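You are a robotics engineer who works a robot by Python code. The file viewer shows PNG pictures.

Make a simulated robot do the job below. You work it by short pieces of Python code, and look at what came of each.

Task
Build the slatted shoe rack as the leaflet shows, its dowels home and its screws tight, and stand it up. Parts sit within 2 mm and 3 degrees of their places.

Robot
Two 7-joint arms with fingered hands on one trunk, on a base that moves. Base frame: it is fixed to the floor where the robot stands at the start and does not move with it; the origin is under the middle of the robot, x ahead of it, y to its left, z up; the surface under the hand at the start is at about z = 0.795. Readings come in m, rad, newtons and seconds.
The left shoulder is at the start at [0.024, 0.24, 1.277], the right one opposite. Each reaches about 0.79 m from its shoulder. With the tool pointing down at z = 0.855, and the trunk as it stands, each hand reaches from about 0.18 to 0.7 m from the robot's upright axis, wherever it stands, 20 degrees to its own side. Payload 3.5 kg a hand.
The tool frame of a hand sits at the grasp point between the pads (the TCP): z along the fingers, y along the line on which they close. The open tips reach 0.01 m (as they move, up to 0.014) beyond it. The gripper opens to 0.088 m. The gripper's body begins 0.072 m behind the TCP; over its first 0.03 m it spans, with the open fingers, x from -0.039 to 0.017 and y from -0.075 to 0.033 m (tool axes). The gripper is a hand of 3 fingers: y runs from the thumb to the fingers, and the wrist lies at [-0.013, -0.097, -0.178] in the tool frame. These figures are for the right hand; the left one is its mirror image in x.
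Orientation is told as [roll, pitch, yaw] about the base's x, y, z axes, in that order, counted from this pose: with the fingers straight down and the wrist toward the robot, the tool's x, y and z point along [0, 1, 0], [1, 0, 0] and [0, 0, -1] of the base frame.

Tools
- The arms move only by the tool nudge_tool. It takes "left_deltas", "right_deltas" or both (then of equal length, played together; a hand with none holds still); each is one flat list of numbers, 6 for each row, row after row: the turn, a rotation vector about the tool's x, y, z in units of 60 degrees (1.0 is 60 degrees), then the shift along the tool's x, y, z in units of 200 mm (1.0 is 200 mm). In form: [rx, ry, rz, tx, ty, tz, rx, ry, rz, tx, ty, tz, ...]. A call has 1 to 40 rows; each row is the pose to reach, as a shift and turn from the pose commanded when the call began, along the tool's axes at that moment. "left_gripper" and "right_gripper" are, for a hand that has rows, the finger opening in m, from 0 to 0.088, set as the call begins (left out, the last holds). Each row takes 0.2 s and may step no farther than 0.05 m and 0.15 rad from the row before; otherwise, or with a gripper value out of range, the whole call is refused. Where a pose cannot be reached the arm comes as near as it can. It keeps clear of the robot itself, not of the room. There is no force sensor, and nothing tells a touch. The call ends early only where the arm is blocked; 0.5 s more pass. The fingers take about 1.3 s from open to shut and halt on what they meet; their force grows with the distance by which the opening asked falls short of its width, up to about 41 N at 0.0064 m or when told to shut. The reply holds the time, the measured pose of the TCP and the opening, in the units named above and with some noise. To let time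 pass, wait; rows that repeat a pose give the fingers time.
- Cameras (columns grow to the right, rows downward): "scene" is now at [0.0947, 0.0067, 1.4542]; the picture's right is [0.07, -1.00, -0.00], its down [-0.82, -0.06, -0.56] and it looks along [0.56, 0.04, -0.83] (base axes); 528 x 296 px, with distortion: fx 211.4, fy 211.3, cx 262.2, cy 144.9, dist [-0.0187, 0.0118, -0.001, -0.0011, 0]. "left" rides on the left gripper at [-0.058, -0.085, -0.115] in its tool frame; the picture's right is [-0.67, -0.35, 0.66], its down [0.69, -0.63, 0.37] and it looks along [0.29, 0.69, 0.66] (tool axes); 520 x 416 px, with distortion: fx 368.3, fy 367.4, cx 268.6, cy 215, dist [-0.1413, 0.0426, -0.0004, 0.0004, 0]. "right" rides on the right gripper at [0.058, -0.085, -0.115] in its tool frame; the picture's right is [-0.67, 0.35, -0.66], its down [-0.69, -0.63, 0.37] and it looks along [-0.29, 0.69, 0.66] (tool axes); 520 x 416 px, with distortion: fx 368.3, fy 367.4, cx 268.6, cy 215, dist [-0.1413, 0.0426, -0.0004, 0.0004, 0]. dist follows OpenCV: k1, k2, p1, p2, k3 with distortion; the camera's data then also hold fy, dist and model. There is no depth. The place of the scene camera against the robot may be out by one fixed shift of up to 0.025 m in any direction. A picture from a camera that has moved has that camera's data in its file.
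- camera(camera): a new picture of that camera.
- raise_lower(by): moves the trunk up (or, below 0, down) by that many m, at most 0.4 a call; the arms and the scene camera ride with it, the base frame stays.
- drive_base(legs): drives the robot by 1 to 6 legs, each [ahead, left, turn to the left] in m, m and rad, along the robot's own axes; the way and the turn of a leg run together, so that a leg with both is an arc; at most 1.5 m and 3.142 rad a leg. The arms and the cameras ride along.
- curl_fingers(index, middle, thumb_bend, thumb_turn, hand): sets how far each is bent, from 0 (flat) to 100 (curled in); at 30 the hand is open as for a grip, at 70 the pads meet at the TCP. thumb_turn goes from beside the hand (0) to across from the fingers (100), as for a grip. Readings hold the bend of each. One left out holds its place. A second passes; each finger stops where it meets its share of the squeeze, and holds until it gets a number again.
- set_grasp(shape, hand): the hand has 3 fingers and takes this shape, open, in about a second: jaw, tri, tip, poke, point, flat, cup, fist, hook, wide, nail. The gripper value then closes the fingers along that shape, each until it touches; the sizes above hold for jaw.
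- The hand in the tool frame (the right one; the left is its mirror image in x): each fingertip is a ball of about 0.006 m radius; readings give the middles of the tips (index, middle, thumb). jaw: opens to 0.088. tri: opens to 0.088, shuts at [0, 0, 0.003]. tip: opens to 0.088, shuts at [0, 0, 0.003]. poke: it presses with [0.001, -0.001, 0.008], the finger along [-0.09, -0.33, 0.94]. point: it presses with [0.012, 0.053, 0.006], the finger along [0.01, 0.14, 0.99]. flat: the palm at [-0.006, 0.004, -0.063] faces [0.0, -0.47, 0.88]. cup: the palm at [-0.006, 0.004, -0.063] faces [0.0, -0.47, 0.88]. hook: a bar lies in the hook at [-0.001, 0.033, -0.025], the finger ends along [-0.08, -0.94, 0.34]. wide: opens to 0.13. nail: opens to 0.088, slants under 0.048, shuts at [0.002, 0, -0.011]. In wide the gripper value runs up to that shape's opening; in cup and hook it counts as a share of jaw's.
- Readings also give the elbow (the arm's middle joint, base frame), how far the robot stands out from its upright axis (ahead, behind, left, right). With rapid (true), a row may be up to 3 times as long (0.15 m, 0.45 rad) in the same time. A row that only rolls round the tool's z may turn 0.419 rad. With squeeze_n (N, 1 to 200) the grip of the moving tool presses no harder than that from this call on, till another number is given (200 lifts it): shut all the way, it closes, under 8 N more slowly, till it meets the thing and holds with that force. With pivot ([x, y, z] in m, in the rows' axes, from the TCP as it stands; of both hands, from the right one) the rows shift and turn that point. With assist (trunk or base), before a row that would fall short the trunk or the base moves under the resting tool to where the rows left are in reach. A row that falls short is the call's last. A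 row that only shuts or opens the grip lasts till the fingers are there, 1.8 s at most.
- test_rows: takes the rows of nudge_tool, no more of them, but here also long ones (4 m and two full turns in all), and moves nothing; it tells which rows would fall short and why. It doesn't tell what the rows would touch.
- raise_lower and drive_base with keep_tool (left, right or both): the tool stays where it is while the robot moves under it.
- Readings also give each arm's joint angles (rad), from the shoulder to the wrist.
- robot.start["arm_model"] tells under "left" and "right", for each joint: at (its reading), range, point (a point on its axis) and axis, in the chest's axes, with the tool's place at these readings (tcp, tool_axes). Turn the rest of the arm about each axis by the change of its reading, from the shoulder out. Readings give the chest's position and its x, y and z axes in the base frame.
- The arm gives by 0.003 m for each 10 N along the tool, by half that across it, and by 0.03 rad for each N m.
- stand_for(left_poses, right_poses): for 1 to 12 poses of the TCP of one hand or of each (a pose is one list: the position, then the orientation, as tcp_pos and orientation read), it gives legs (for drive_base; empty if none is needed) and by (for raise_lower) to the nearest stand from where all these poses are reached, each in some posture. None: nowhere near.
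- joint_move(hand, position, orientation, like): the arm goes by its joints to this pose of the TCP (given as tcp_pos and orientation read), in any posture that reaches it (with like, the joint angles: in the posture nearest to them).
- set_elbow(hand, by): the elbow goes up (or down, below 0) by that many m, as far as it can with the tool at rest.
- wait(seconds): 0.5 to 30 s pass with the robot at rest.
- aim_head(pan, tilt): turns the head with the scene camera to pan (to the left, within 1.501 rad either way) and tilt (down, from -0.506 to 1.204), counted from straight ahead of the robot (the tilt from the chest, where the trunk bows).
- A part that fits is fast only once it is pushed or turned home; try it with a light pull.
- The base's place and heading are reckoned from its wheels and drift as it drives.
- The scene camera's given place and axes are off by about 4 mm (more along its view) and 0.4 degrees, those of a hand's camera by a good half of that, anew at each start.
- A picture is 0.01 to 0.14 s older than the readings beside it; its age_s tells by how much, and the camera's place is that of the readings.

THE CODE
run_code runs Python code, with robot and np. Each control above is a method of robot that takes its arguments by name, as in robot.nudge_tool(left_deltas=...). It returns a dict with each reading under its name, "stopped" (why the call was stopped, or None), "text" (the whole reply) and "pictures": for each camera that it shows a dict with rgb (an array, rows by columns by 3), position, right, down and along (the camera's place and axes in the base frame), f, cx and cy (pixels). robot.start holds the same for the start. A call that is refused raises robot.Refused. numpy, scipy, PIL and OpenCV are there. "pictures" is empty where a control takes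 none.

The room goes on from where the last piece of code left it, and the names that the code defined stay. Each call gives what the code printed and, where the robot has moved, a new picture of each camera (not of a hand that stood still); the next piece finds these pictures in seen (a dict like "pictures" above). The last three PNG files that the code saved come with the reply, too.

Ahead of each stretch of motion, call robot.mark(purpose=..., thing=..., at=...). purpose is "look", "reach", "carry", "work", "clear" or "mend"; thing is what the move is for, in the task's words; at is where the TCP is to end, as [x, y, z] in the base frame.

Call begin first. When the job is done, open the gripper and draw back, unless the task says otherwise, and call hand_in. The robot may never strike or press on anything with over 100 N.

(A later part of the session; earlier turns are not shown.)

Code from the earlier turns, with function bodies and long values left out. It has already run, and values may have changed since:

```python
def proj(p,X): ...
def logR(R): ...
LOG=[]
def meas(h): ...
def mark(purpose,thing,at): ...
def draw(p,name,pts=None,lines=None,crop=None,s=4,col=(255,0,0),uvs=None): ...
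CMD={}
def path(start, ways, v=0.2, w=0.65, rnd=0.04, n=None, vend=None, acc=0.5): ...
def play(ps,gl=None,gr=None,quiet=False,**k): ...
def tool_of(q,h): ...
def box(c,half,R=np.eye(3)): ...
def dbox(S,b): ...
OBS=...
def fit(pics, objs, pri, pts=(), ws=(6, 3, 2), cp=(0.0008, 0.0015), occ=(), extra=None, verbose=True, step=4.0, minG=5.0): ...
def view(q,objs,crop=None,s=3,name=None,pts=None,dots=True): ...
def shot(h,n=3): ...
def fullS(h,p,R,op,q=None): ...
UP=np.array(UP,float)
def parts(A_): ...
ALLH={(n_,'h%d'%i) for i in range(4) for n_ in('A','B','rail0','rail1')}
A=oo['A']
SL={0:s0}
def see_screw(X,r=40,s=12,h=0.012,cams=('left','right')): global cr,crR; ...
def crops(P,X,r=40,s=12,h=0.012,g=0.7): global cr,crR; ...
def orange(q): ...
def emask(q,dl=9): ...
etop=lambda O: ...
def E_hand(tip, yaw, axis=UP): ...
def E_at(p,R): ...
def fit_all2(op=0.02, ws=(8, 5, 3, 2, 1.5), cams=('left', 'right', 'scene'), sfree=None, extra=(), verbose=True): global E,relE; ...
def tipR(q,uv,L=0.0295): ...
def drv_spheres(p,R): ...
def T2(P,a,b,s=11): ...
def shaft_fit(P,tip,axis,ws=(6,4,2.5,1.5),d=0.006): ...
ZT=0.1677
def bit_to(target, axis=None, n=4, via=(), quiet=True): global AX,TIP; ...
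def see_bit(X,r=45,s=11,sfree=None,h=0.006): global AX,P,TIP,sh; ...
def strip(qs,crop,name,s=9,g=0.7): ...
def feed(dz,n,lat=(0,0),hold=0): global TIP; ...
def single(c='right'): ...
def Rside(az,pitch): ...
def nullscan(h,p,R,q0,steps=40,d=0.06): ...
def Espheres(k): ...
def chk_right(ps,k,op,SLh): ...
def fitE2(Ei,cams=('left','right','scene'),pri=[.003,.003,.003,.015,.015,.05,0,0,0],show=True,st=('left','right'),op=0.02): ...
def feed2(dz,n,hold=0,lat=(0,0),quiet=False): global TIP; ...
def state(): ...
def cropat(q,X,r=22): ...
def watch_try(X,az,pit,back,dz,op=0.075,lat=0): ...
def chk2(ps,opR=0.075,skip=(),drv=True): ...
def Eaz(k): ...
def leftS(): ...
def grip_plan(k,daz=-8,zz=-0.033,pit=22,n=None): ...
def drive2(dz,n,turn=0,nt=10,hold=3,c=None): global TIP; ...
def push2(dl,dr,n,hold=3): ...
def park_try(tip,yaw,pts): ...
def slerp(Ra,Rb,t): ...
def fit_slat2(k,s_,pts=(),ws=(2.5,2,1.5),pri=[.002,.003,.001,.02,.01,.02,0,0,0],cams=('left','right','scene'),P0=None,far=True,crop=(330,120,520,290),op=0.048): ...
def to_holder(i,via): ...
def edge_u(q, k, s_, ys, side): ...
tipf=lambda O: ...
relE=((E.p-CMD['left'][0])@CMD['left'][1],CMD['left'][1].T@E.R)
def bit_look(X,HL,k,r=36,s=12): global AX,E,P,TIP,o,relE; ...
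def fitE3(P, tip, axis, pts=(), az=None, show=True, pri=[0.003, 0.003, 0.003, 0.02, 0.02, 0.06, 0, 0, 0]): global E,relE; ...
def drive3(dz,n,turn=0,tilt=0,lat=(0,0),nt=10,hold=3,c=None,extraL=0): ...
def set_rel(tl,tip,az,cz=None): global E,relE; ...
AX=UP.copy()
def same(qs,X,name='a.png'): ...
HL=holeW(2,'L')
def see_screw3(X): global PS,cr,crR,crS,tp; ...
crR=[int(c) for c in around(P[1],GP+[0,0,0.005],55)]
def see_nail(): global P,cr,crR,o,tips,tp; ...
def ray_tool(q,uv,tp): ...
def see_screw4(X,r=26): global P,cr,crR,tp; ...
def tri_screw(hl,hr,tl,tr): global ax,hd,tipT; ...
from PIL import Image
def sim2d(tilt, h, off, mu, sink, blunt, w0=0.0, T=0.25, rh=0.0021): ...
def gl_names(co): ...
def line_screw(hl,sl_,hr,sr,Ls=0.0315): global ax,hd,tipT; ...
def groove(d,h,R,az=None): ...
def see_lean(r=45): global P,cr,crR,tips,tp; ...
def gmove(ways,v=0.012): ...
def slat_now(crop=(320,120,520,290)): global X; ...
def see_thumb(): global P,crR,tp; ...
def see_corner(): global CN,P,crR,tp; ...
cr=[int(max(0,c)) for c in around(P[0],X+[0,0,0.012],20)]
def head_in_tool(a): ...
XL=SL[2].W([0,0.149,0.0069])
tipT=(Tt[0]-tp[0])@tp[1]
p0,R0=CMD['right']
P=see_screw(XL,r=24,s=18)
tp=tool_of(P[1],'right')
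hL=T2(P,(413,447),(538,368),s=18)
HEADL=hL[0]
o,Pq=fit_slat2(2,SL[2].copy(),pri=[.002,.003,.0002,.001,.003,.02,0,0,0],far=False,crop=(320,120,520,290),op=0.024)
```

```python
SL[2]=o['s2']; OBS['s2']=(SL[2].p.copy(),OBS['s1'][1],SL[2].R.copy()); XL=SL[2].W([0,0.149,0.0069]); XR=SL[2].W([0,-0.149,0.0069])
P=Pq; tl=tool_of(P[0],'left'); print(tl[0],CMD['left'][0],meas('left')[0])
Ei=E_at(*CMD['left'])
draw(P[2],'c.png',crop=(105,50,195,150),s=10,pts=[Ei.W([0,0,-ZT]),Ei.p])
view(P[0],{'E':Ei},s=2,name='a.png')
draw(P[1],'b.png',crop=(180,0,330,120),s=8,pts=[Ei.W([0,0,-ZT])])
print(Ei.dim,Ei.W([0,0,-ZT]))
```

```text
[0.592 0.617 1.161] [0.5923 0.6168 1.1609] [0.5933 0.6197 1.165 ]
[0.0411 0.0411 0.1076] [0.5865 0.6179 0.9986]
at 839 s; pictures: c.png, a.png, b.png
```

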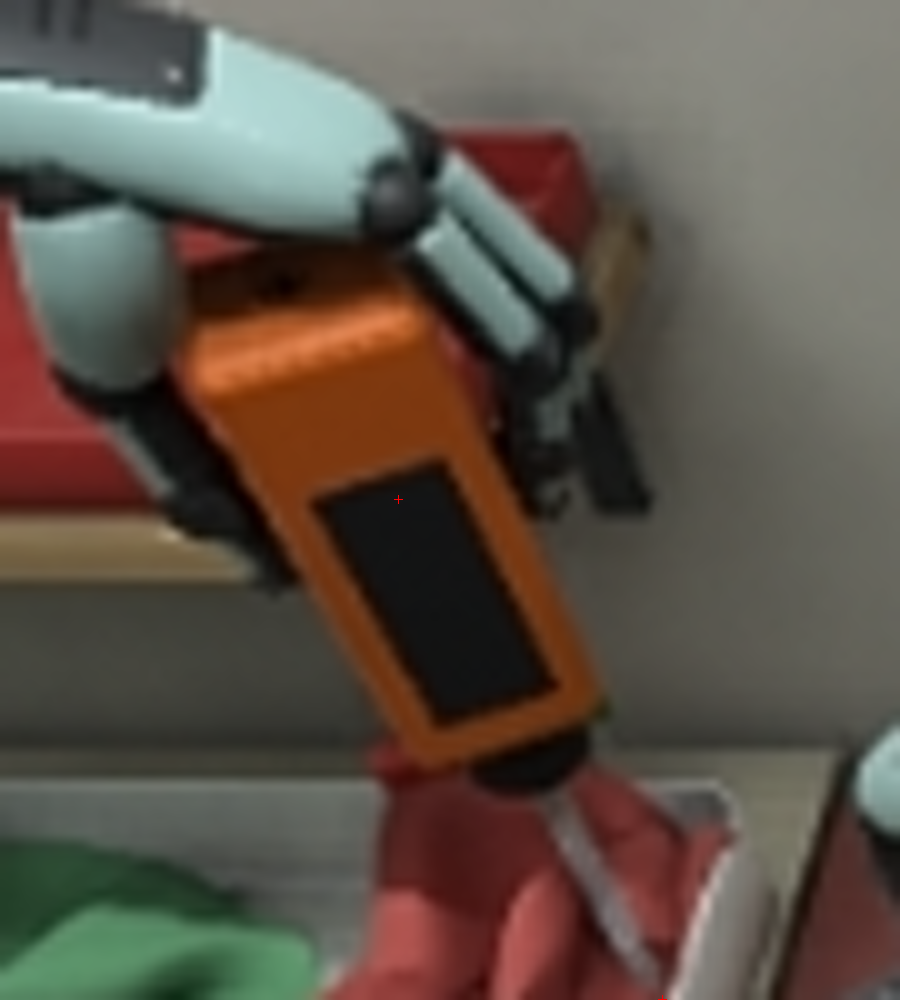

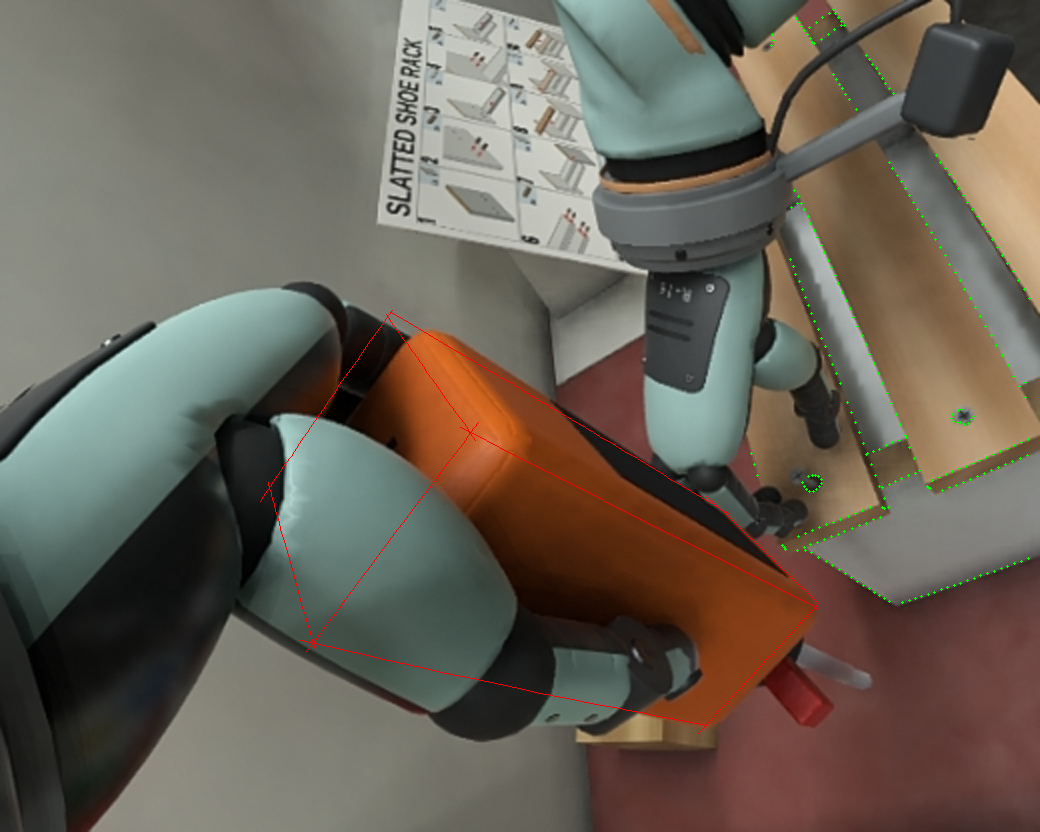

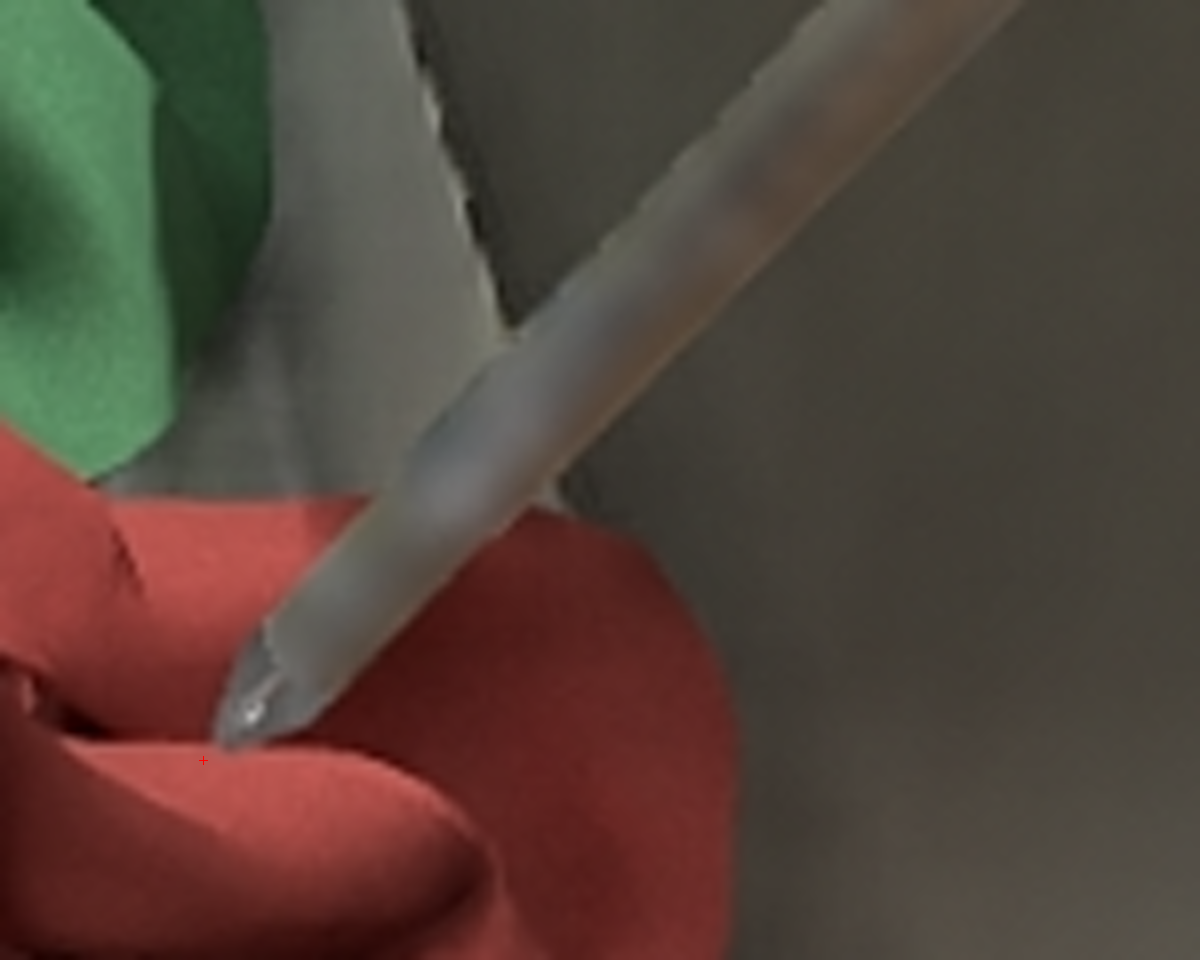

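```python
OBS['scR']=box(XR+[0,0,0.008],[0.005,0.005,0.009]); OBS['scL']=box(XL+[0,0,0.008],[0.005,0.005,0.009])
CMD['left']=(tl[0],CMD['left'][1])
p0,R0=CMD['right']
play({'right':[(p0+[0,0,z],R0) for z in (0.008,0.02,0.032)]})
w_=watch_try(HL,104,22,0.09,0.062); print(w_[2:]); pw,Rw=w_[:2]
pL,RL_=E_hand(HEADL+[0,0,0.012],-70)
p0,R0=CMD['right']; pl,Rl=CMD['left']
pr=path(CMD['right'],[(p0+[0.005,-0.04,0.018],slerp(R0,Rw,0.25)),(pw,Rw)],v=0.16,w=0.65,rnd=0.03)
n_=len(pr); nl=9
plf=path(CMD['left'],[(pL+[0,0.03,0.006],RL_),(pL,RL_)],n=nl,rnd=0.02)
ps={'right':pr+[pr[-1]]*2,'left':[CMD['left']]*(n_+2-nl)+plf}
chk2(ps,skip=('scL',))
print([int(((p+R_@(relE[0]-relE[1][:,2]*ZT))[2]-0.9795)*1e3) for p,R_ in plf],[int(1e3*dbox(fullS('right',p,R_,0.075),OBS['scL']).min()) for p,R_ in pr])
```

```text
right n 3 at [0.5944 0.5292 1.0266] err mm [ 1.7  1.3 -1.4] rot [-0.001  0.009  0.001] grip 0.0221 q [ 1.07  0.11 -0.9   1.47  1.07 -1.57  1.  ]
["right joints allow a turn about the tool's z of: [1.047, -1.396]"]
([[180.0, 346.0], [167.0, 332.0], [192.0, 360.0]], [False, False, True], np.float64(40.0), np.float64(0.25))
[(50, 23, 39, 's1', 70, 's2'), (59, 34, 43, 's1', 70, 's2'), (72, 52, 48, 'trunk', 70, 's2'), (87, 68, 51, 'trunk', 70, 's2'), (101, 80, 53, 's1', 70, 's2'), (115, 91, 52, 's1', 70, 's2'), (126, 99, 52, 's2', 68, 's2'), (132, 104, 52, 's2', 63, 's2'), (136, 104, 52, 's2', 55, 's2'), (137, 102, 52, 's2', 45, 's2'), (136, 96, 47, 's0', 38, 's2'), (131, 90, 41, 's0', 34, 's2'), (125, 83, 39, 's0', 32, 's2'), (121, 78, 39, 's0', 31, 's2'), (119, 77, 39, 's0', 31, 's2')]
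right 0.0001 [ 0.52  0.26 -0.44  1.59  1.45 -0.94  0.86] [0.06 0.05 0.05 0.05 0.05 0.07 0.03]
left 0.0002 [ 1.06  0.95 -0.61  1.8   2.07 -1.6   0.21] [0.04 0.04 0.03 0.01 0.03 0.01 0.03]
every row is in reach
[19, 21, 23, 27, 31, 30, 28, 27, 27] [38, 38, 43, 50, 55, 60, 65, 70, 76, 83, 88, 92, 93]
at 840 s; pictures: scene, right
```

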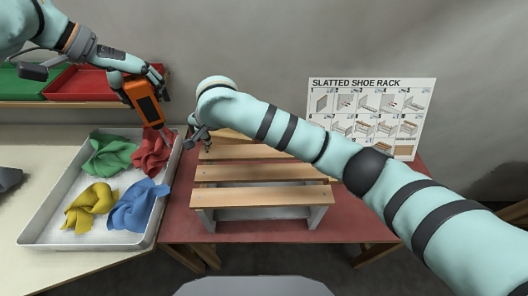

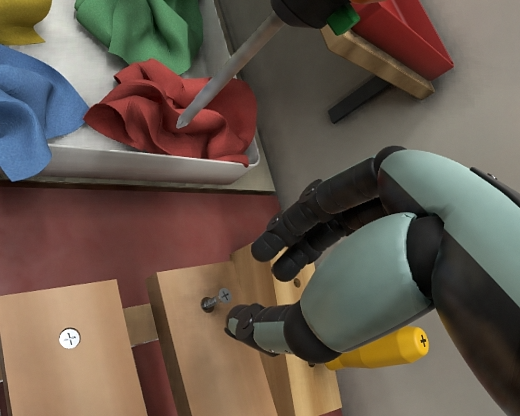

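```python
mark('reach','left screw of the back slat',pL)
play(ps,gr=0.075,quiet=True); state()
bit_look(XL,HL,2)
```

```text
["left joints allow a turn about the tool's z of: [1.047, -2.793]", "right joints allow a turn about the tool's z of: [2.269, -1.571]"]
left [0.6036 0.53   1.173 ] err [2.  2.1 4. ] rot [-7.1 -4.7  1.6] [[-4.5, 22.3, 4.7], [10.6, 19.9, 3.1], [-7.1, -26.9, 2.9]] [55.0, 57.0, 54.0, 96.0]
right [0.6175 0.4414 1.0396] err [ 0.7  1.7 -1.4] rot [-1.3 10.   2.3] [[5.2, 43.8, 3.8], [-9.0, 43.5, 4.3], [-0.3, -43.6, 3.4]] [36.0, 36.0, 36.0, 98.0]
t 844.4 None
left true-cmd mm [1.4 1.  2.8] mrad [-10.8  -0.6   5.3]
right true-cmd mm [-0.2  2.3 -2.6] mrad [-4.1 13.4  5.2]
E [0.5972 0.5298 1.1718] tip [0.6015 0.5326 1.0042] axis [-25.5 -16.6 999.5] az 118.6 in hand [-5.2 -2.9 -0.2]
at 844 s; pictures: scene, right, left, a.png, b.png
```

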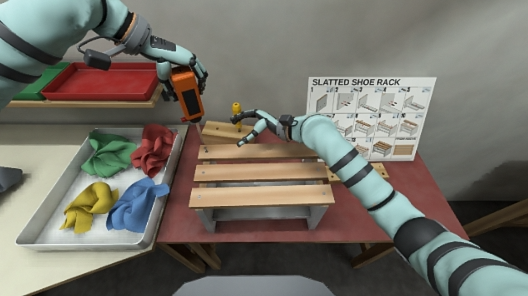

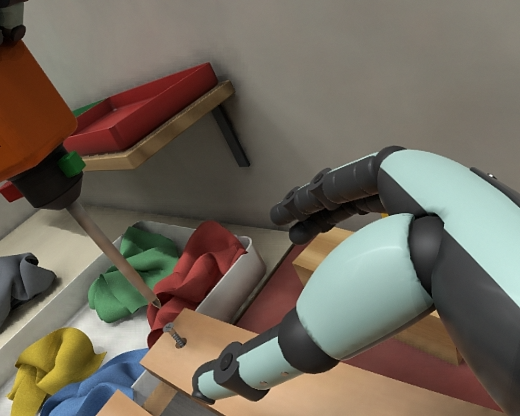

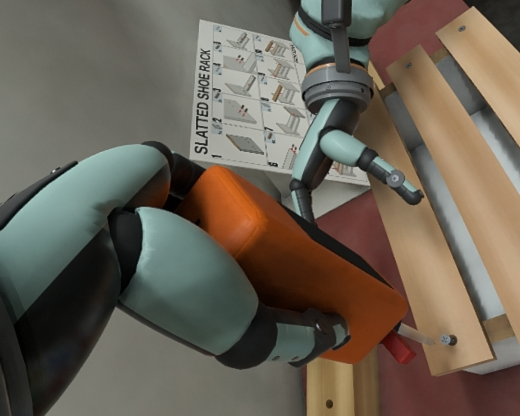

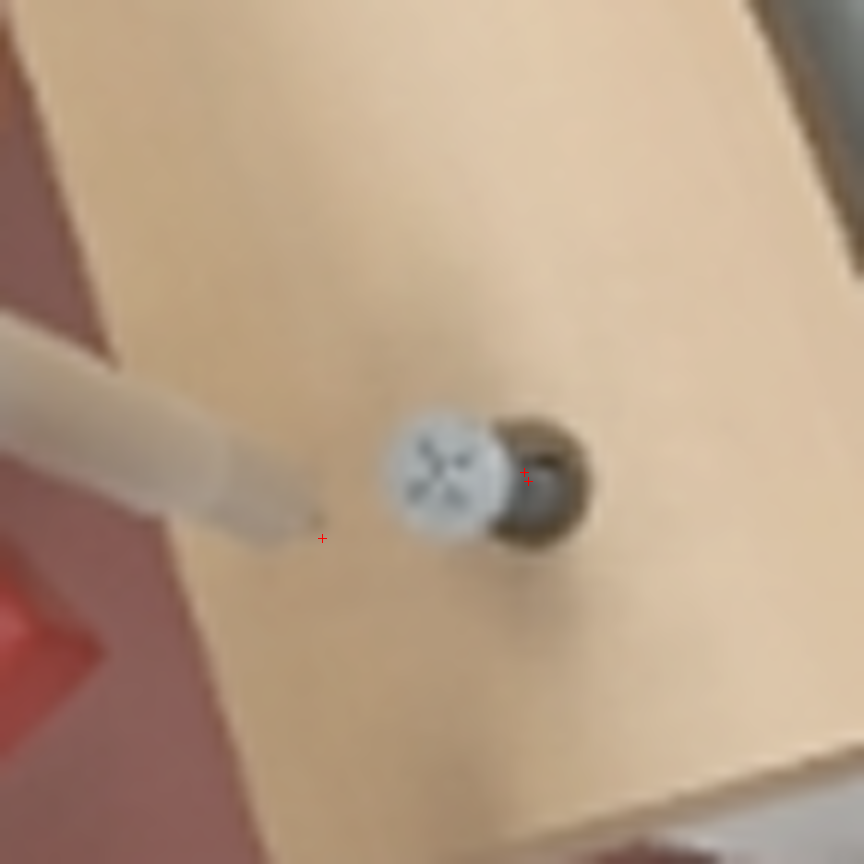

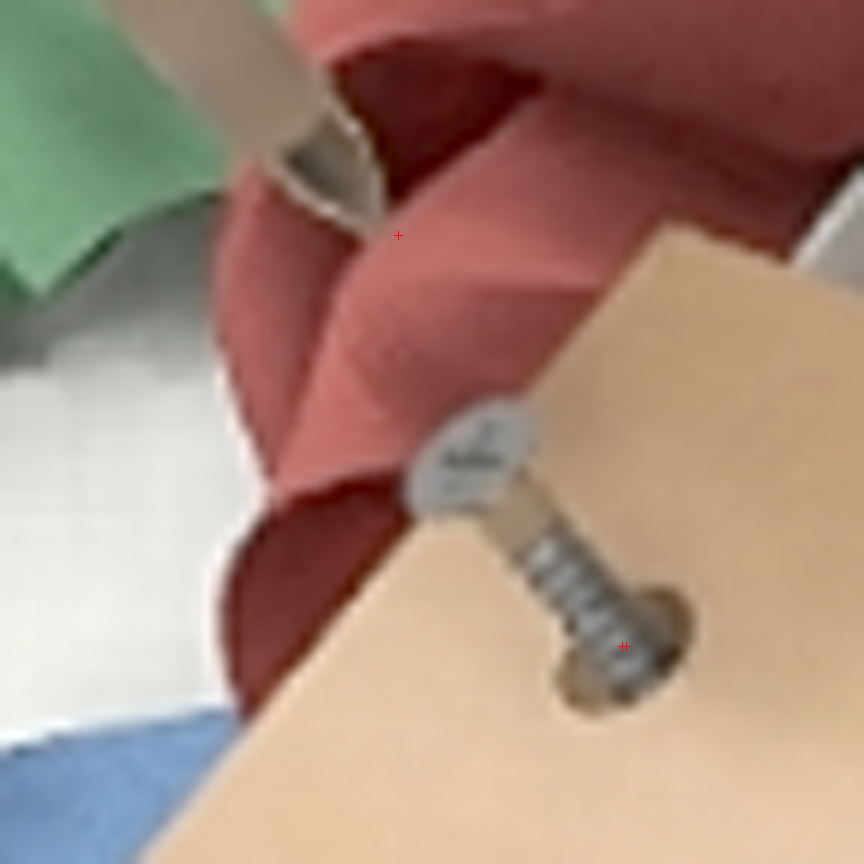

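```python
t_=T2(P,(321,526),(383,233),s=12); h_=T2(P,(440,474),(470,458),s=12)
print('tip',((t_[0]-HL)*1e3).round(1),t_[1],'head',((h_[0]-HL)*1e3).round(1),h_[1])
TIP=t_[0]; HEADL=h_[0]
tl=tool_of(P[0],'left'); c=tl[0]+tl[1]@[-0.005,-0.0033,0]; ax=(c-TIP)/np.linalg.norm(c-TIP); print(ax,AX)
AX=(AX+ax)/2
mark('work','left screw of the back slat',HL+[0,0,0.165])
bit_to(HEADL+[0,0,0.002],axis=UP,n=4,via=[HEADL+[0,0,0.006]])
T0=TIP.copy()
bit_look(XL,HL,2)
```

```text
tip [ 6.   5.1 25.9] [0.0001, 0.0001] head [ 1.1  1.8 14.8] [0.0002, 0.0002]
[-0.0225 -0.0113  0.9997] [-0.0255 -0.0166  0.9995]
["left joints allow a turn about the tool's z of: [1.047, -2.793]"]
left true-cmd mm [1.2 0.7 0.2] mrad [-13.3  -7.5   5.3]
right true-cmd mm [ 0.3 -1.1  0.9] mrad [-5.4 15.5  3.9]
E [0.5978 0.5292 1.1625] tip [0.5989 0.5306 0.9948] axis [ -6.7  -8.5 999.9] az 118.8 in hand [-5.  -2.4  0.3]
at 846 s; pictures: scene, left, a.png, b.png
```

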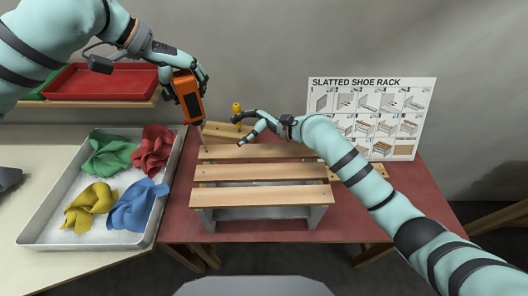

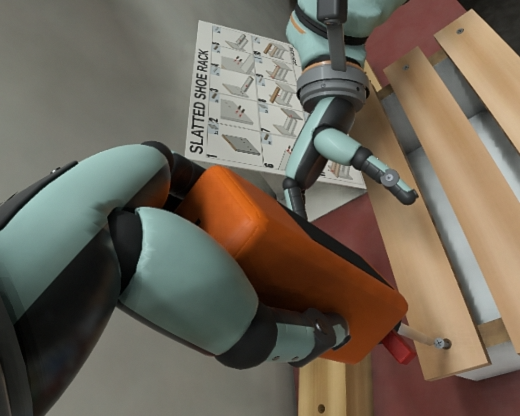

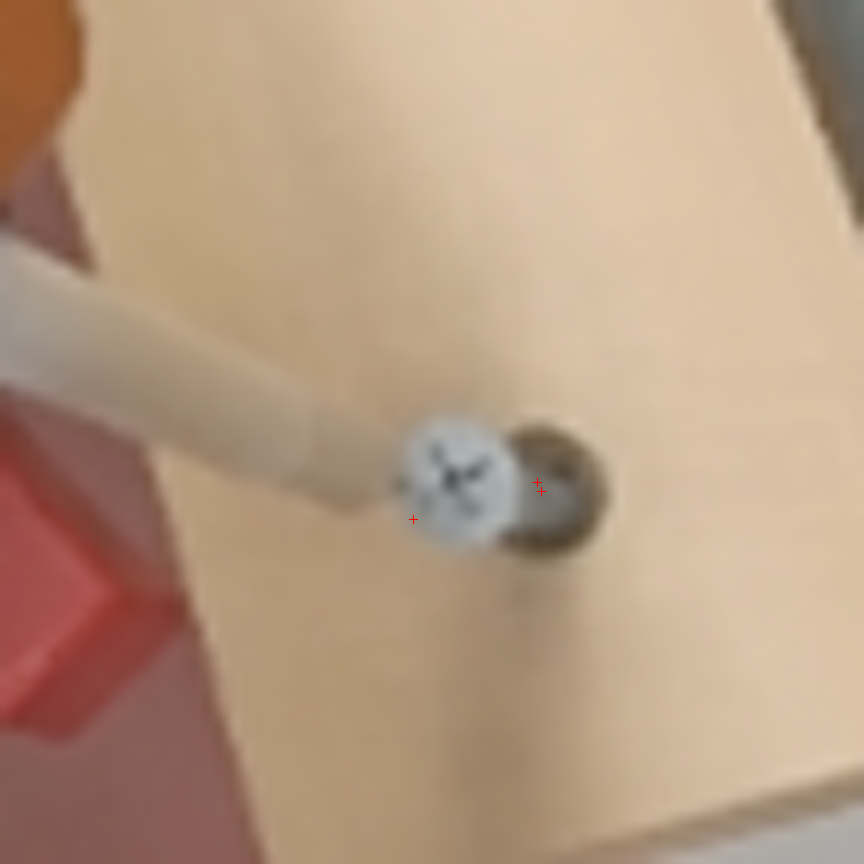

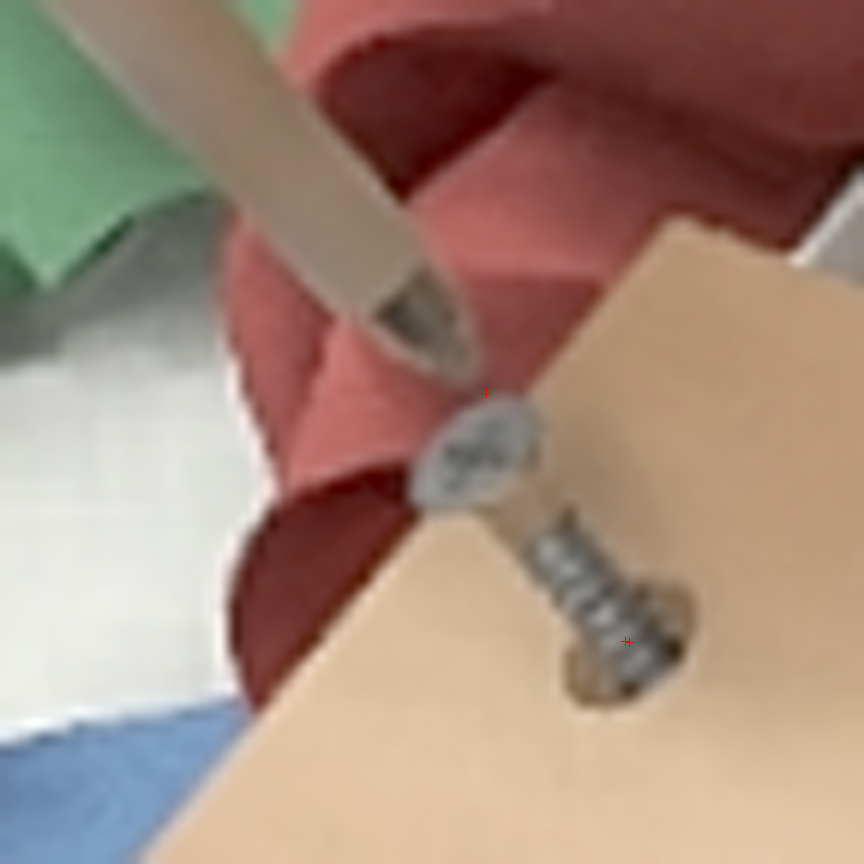

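```python
import inspect
t_=T2(P,(405,487),(476,385),s=12); h_=T2(P,(457,481),(474,453),s=12)
print(t_,h_, HL, HEADL)
```

```text
(array([0.5983, 0.529 , 0.9969]), [0.0001, 0.0001]) (array([0.5959, 0.5289, 0.9942]), [0.0001, 0.0001]) [0.595  0.5271 0.9795] [0.596  0.5288 0.9943]
at 846 s; pictures: none, as the robot has not moved
```

```python
TIP=t_[0].copy(); HEADL=h_[0].copy()
r=bit_to(HEADL+[-0.0003,0,0.0003],n=4,via=[HEADL+[-0.0003,0,0.002]])
bit_look(XL,HL,2)
```

```text
["left joints allow a turn about the tool's z of: [1.047, -2.793]"]
left true-cmd mm [-2.4 -1.3  1.4] mrad [-15.5  -5.9   5.4]
right true-cmd mm [ 1.1 -0.9 -0.6] mrad [ 0.2 27.2  6.4]
E [0.5974 0.5295 1.1607] tip [0.5957 0.5318 0.993 ] axis [ 10.  -14.1 999.9] az 119.7 in hand [ 0.1 -2.4  1.1]
at 847 s; pictures: scene, left, a.png, b.png
```

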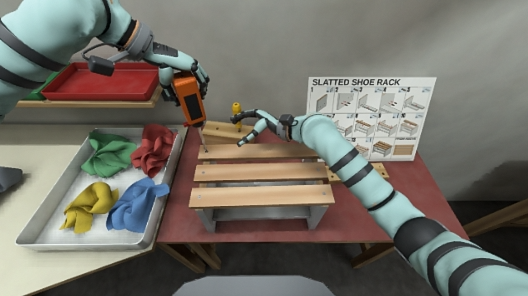

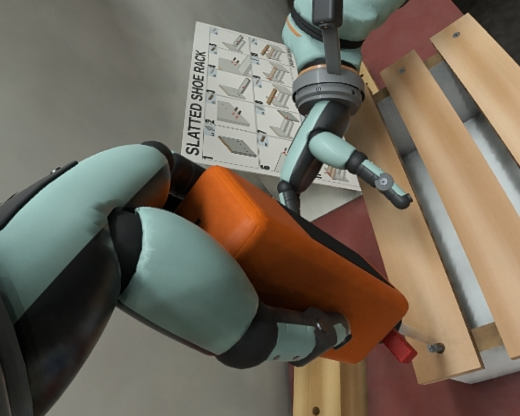

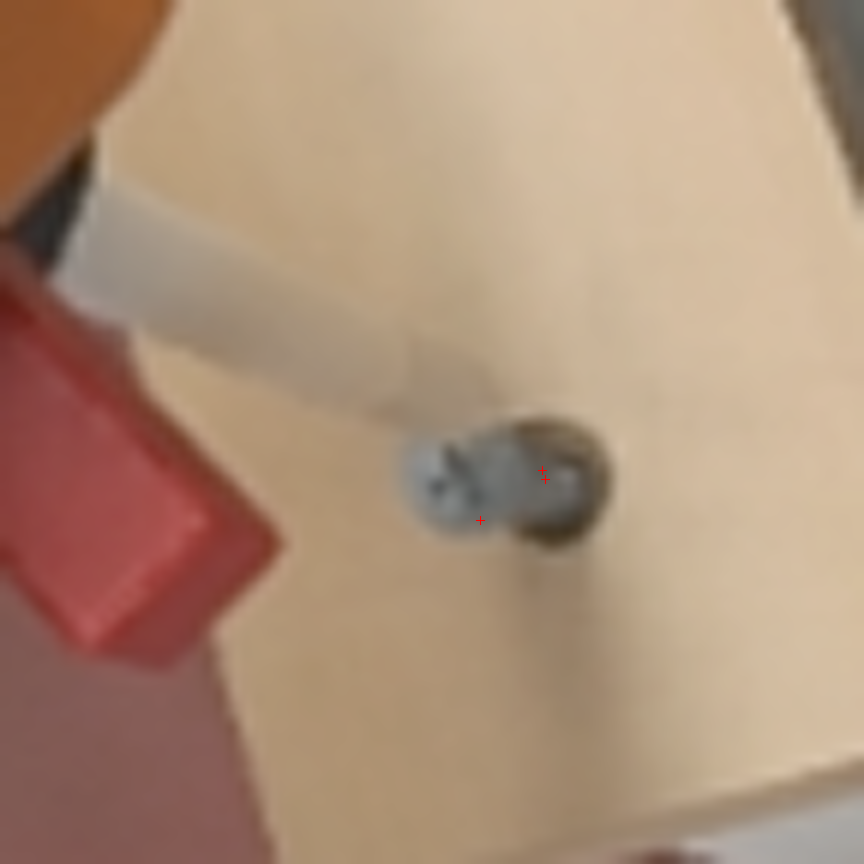

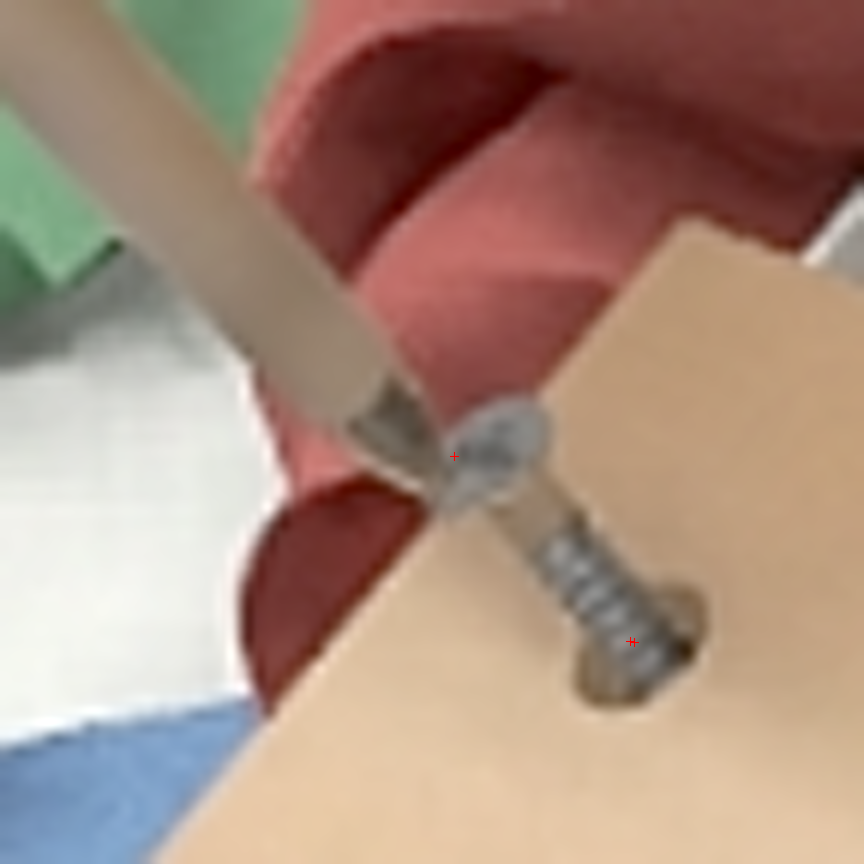

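```python
print(cr,crR)
import cv2
def stretch(q,c,s=12,name='a.png'):
    im=q['rgb'][c[1]:c[3],c[0]:c[2]].astype(float) if len(c)==4 else None
    im=cv2.resize(im,None,fx=s,fy=s,interpolation=cv2.INTER_CUBIC)
    rb=im[...,0]-im[...,2]; g=im.mean(2)
    f=lambda a:np.clip((a-np.percentile(a,2))/(np.percentile(a,98)-np.percentile(a,2)),0,1)*255
    Image.fromarray(np.concatenate([f(rb),f(g)],1).astype(np.uint8)).save(name)
stretch(P[0],cr)
state()
```

```text
[394, 308, 466, 380] [127, 290, 199, 362]
left [0.601  0.5286 1.1638] err [2.8 1.4 2. ] rot [-10.  -3.   1.] [[-4.5, 22.3, 4.7], [10.6, 19.9, 3.1], [-7.1, -26.9, 2.9]] [55.0, 57.0, 54.0, 96.0]
right [0.618  0.441  1.0398] err [0.1 1.  1.1] rot [-1.3 10.   2.3] [[5.2, 43.8, 3.8], [-9.0, 43.5, 4.3], [-0.3, -43.6, 3.4]] [36.0, 36.0, 36.0, 98.0]
t 846.9 None
at 847 s; pictures: a.png
```

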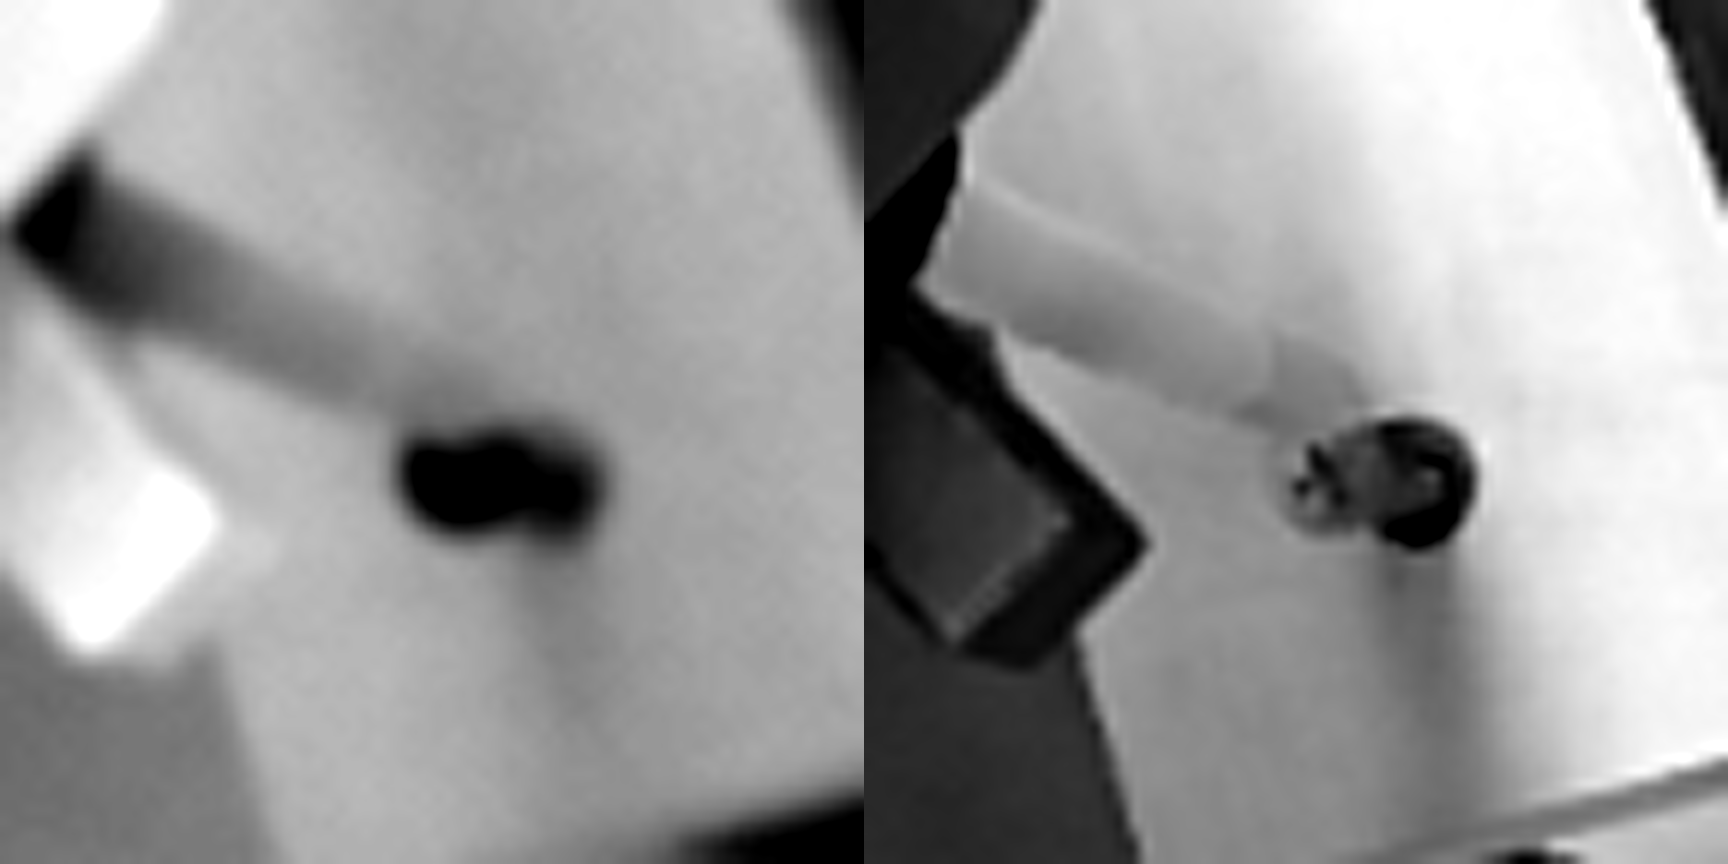

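```python
t_=T2(P,(503,417),(448,492),s=12); h_=T2(P,(455,479),(495,452),s=12)
print(t_,h_,(t_[0]-h_[0])*1e3, (h_[0]-HL)*1e3)
print(LOG[-3:] if len(str(LOG[-3:]))<3000 else len(LOG))
```

```text
(array([0.5927, 0.5268, 0.9954]), [0.0006, 0.0006]) (array([0.5967, 0.5291, 0.9932]), [0.0002, 0.0002]) [-4.0404 -2.2832  2.2806] [ 1.7109  2.0622 13.6836]
396
at 847 s; pictures: none, as the robot has not moved
```

```python
print(type(LOG[-1]))
for L in LOG[-3:]:
    if isinstance(L,dict): print({k:L[k] for k in L if k.startswith('left') and k not in('left_fingertips',)}, L.get('clock'))
    else: print(str(L)[:900])
view(P[0],o,s=2,name='a.png'); view(P[1],o,s=2,name='b.png')
```

```text
<class 'dict'>
{'left_tcp_pos': [0.6802, 0.4273, 1.173], 'left_orientation': [0.018, -0.025, -1.38], 'left_grip_width': 0.0321, 'left_shape': 'jaw', 'left_bend': [55.0, 57.0, 54.0, 96.0], 'left_joint angles': [1.065, 0.956, -0.593, 1.801, 2.086, -1.614, 0.216], 'left_elbow': [0.5252, 0.7472, 1.2325], "left joints allow a turn about the tool's z of": [1.047, -2.793]} 844.4
{'left_tcp_pos': [0.6807, 0.4259, 1.1648], 'left_orientation': [-0.003, -0.033, -1.378], 'left_grip_width': 0.0321, 'left_shape': 'jaw', 'left_bend': [55.0, 57.0, 54.0, 96.0], 'left_joint angles': [1.042, 0.949, -0.59, 1.792, 2.084, -1.6, 0.199], 'left_elbow': [0.5227, 0.7474, 1.2321], "left joints allow a turn about the tool's z of": [1.047, -2.793]} 845.8
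{'left_tcp_pos': [0.6774, 0.4263, 1.1638], 'left_orientation': [-0.012, -0.032, -1.38], 'left_grip_width': 0.0321, 'left_shape': 'jaw', 'left_bend': [55.0, 57.0, 54.0, 96.0], 'left_joint angles': [1.04, 0.951, -0.595, 1.803, 2.087, -1.599, 0.209], 'left_elbow': [0.5207, 0.749, 1.227], "left joints allow a turn about the tool's z of": [1.047, -2.793]} 846.9
at 847 s; pictures: a.png, b.png
```

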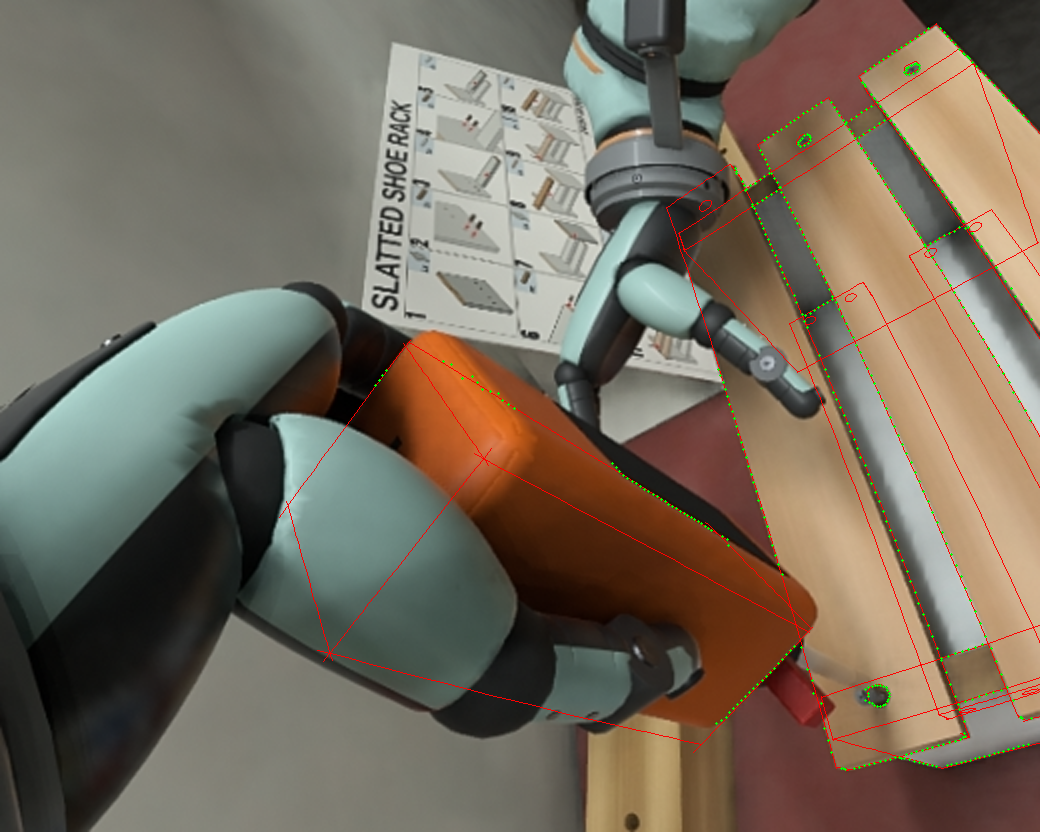

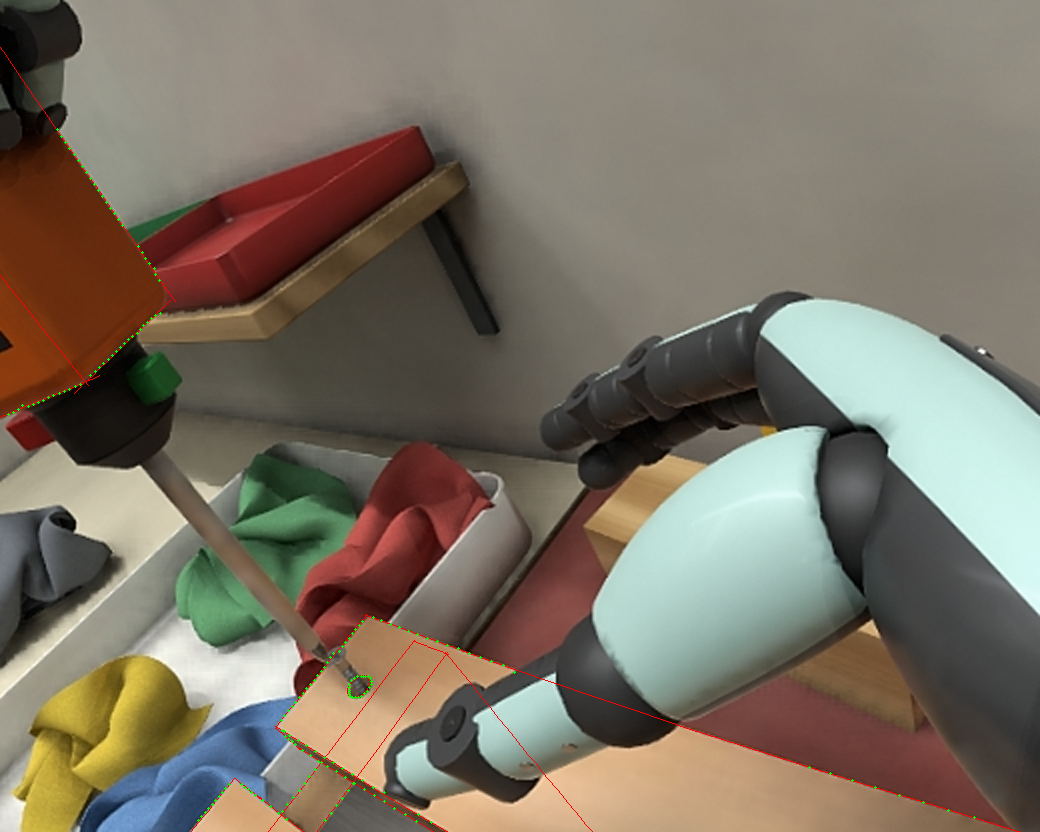

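```python
qa=shot('left',8); qb=shot('right',8)
c1=[360,290,470,390]
im=qa['rgb'][c1[1]:c1[3],c1[0]:c1[2]].astype(float)
im=cv2.resize(im,None,fx=9,fy=9,interpolation=cv2.INTER_CUBIC)
im=np.clip((im-40)/(190-40),0,1)*255
Image.fromarray(im.astype(np.uint8)).save('a.png')
c2=[140,305,190,355]
im=qb['rgb'][c2[1]:c2[3],c2[0]:c2[2]].astype(float)
im=cv2.resize(im,None,fx=18,fy=18,interpolation=cv2.INTER_CUBIC)
im=np.clip((im-30)/(190-30),0,1)*255
Image.fromarray(im.astype(np.uint8)).save('b.png')
for q in P[:2]: print(q['position'], np.linalg.norm(q['position']-HEADL), np.degrees(np.arcsin((q['position']-HEADL)[2]/np.linalg.norm(q['position']-HEADL))), (proj(q,HEADL+np.eye(3)*0.001)-proj(q,[HEADL])).round(2).tolist())
```

```text
[0.5146 0.5908 1.2735] 0.2974395258072249 69.89850619339595 [[-1.3, 0.36], [0.38, 1.35], [-0.47, -0.19]]
[0.5567 0.3392 1.1388] 0.2418009291598284 36.73846461233336 [[1.06, -1.26], [-0.89, -0.46], [-0.88, -0.95]]
at 847 s; pictures: a.png, b.png
```

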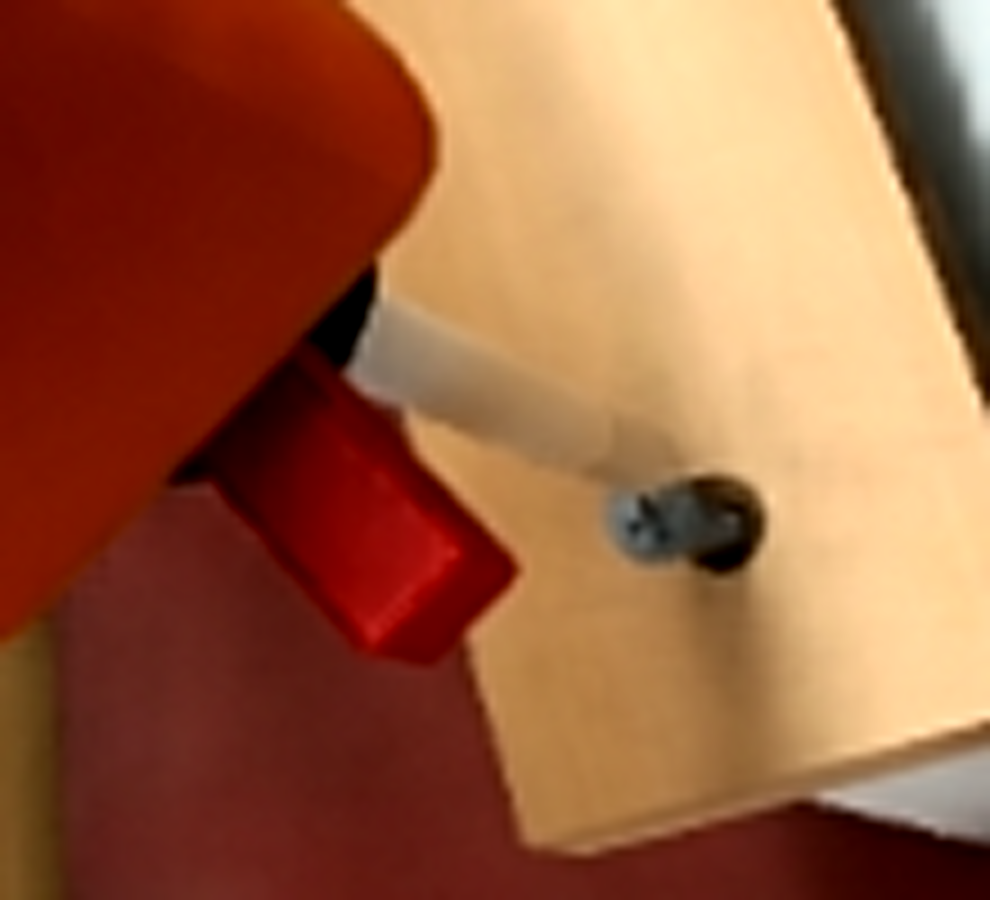

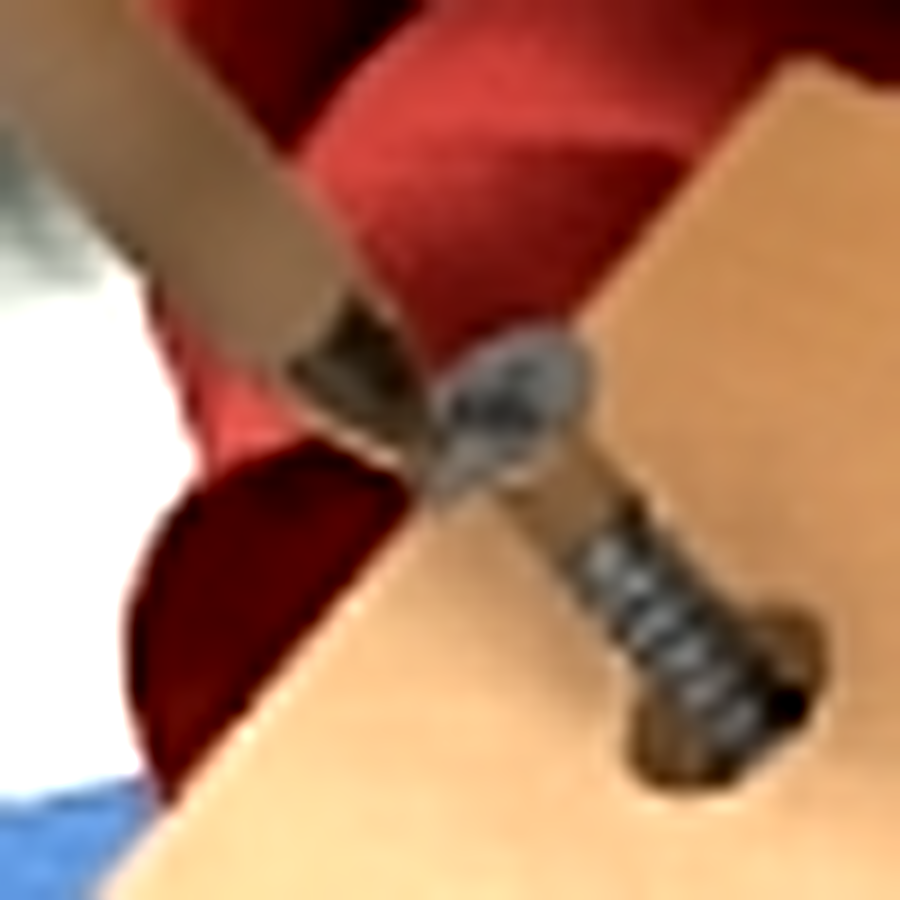

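```python
HEADL=np.array([0.5962,0.5290,0.9940]); TIP=HEADL+np.array([-3.7,-2.2,1.9])*1e-3
r=bit_to(TIP+np.array([2.2,1.5,-0.2])*1e-3,n=3)
def look2(X,k=6,r=30,s=14,h=0.014):
    # both hand cameras, fitted on the rack alone; crops round X
    global P,o
    qs=[]
    for c in('left','right'):
        q=shot(c,k); q['cp']=(0.003,0.005); q['not']=ALLH; qs.append(emask(q))
    o,P=fit(qs,[E_at(*CMD['left'])]+list(parts(A).values())+list(SL.values()),{'E':[.003,.003,.003,.02,.02,.03,0,0,0]},ws=(6,4,2.5,1.5),minG=3,step=3,verbose=False)
    for q in P: 
        a=tool_of(q,q['cam']); print(q['cam'],'true-cmd',((a[0]-CMD[q['cam']][0])*1e3).round(1),(logR(a[1]@CMD[q['cam']][1].T)*1e3).round(1),'true-meas',((a[0]-meas(q['cam'])[0])*1e3).round(1),(logR(a[1]@meas(q['cam'])[1].T)*1e3).round(1))
    crops(P,X,r=r,s=s,h=h)
    for q,n_,c_ in((P[0],'a.png',cr),(P[1],'b.png',crR)):
        k_=dict(q); k_['rgb']=(np.clip((q['rgb'].astype(float)-25)/185,0,1)**0.85*255).astype(np.uint8); draw(k_,n_,crop=c_,s=s,pts=[X])
look2(HL); state()
```

```text
["left joints allow a turn about the tool's z of: [1.047, -2.793]"]
left true-cmd [-0.2  0.2 -0.5] [-15.7  -5.    5.4] true-meas [-2.6 -1.1 -2.7] [-6.3 -3.3  2.4]
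right true-cmd [-0.1 -0.1  0.3] [-1.  26.5  5.6] true-meas [-0.2 -1.1 -0.9] [ 0.3 16.5  3.3]
left [0.6028 0.53   1.1638] err [2.4 1.3 2.2] rot [-9.4 -1.7  3. ] [[-4.5, 22.3, 4.7], [10.6, 19.9, 3.1], [-7.1, -26.9, 2.9]] [55.0, 57.0, 54.0, 96.0]
right [0.618  0.441  1.0398] err [0.1 1.  1.1] rot [-1.3 10.   2.3] [[5.2, 43.8, 3.8], [-9.0, 43.5, 4.3], [-0.3, -43.6, 3.4]] [36.0, 36.0, 36.0, 98.0]
t 847.7 None
at 848 s; pictures: scene, a.png, b.png
```

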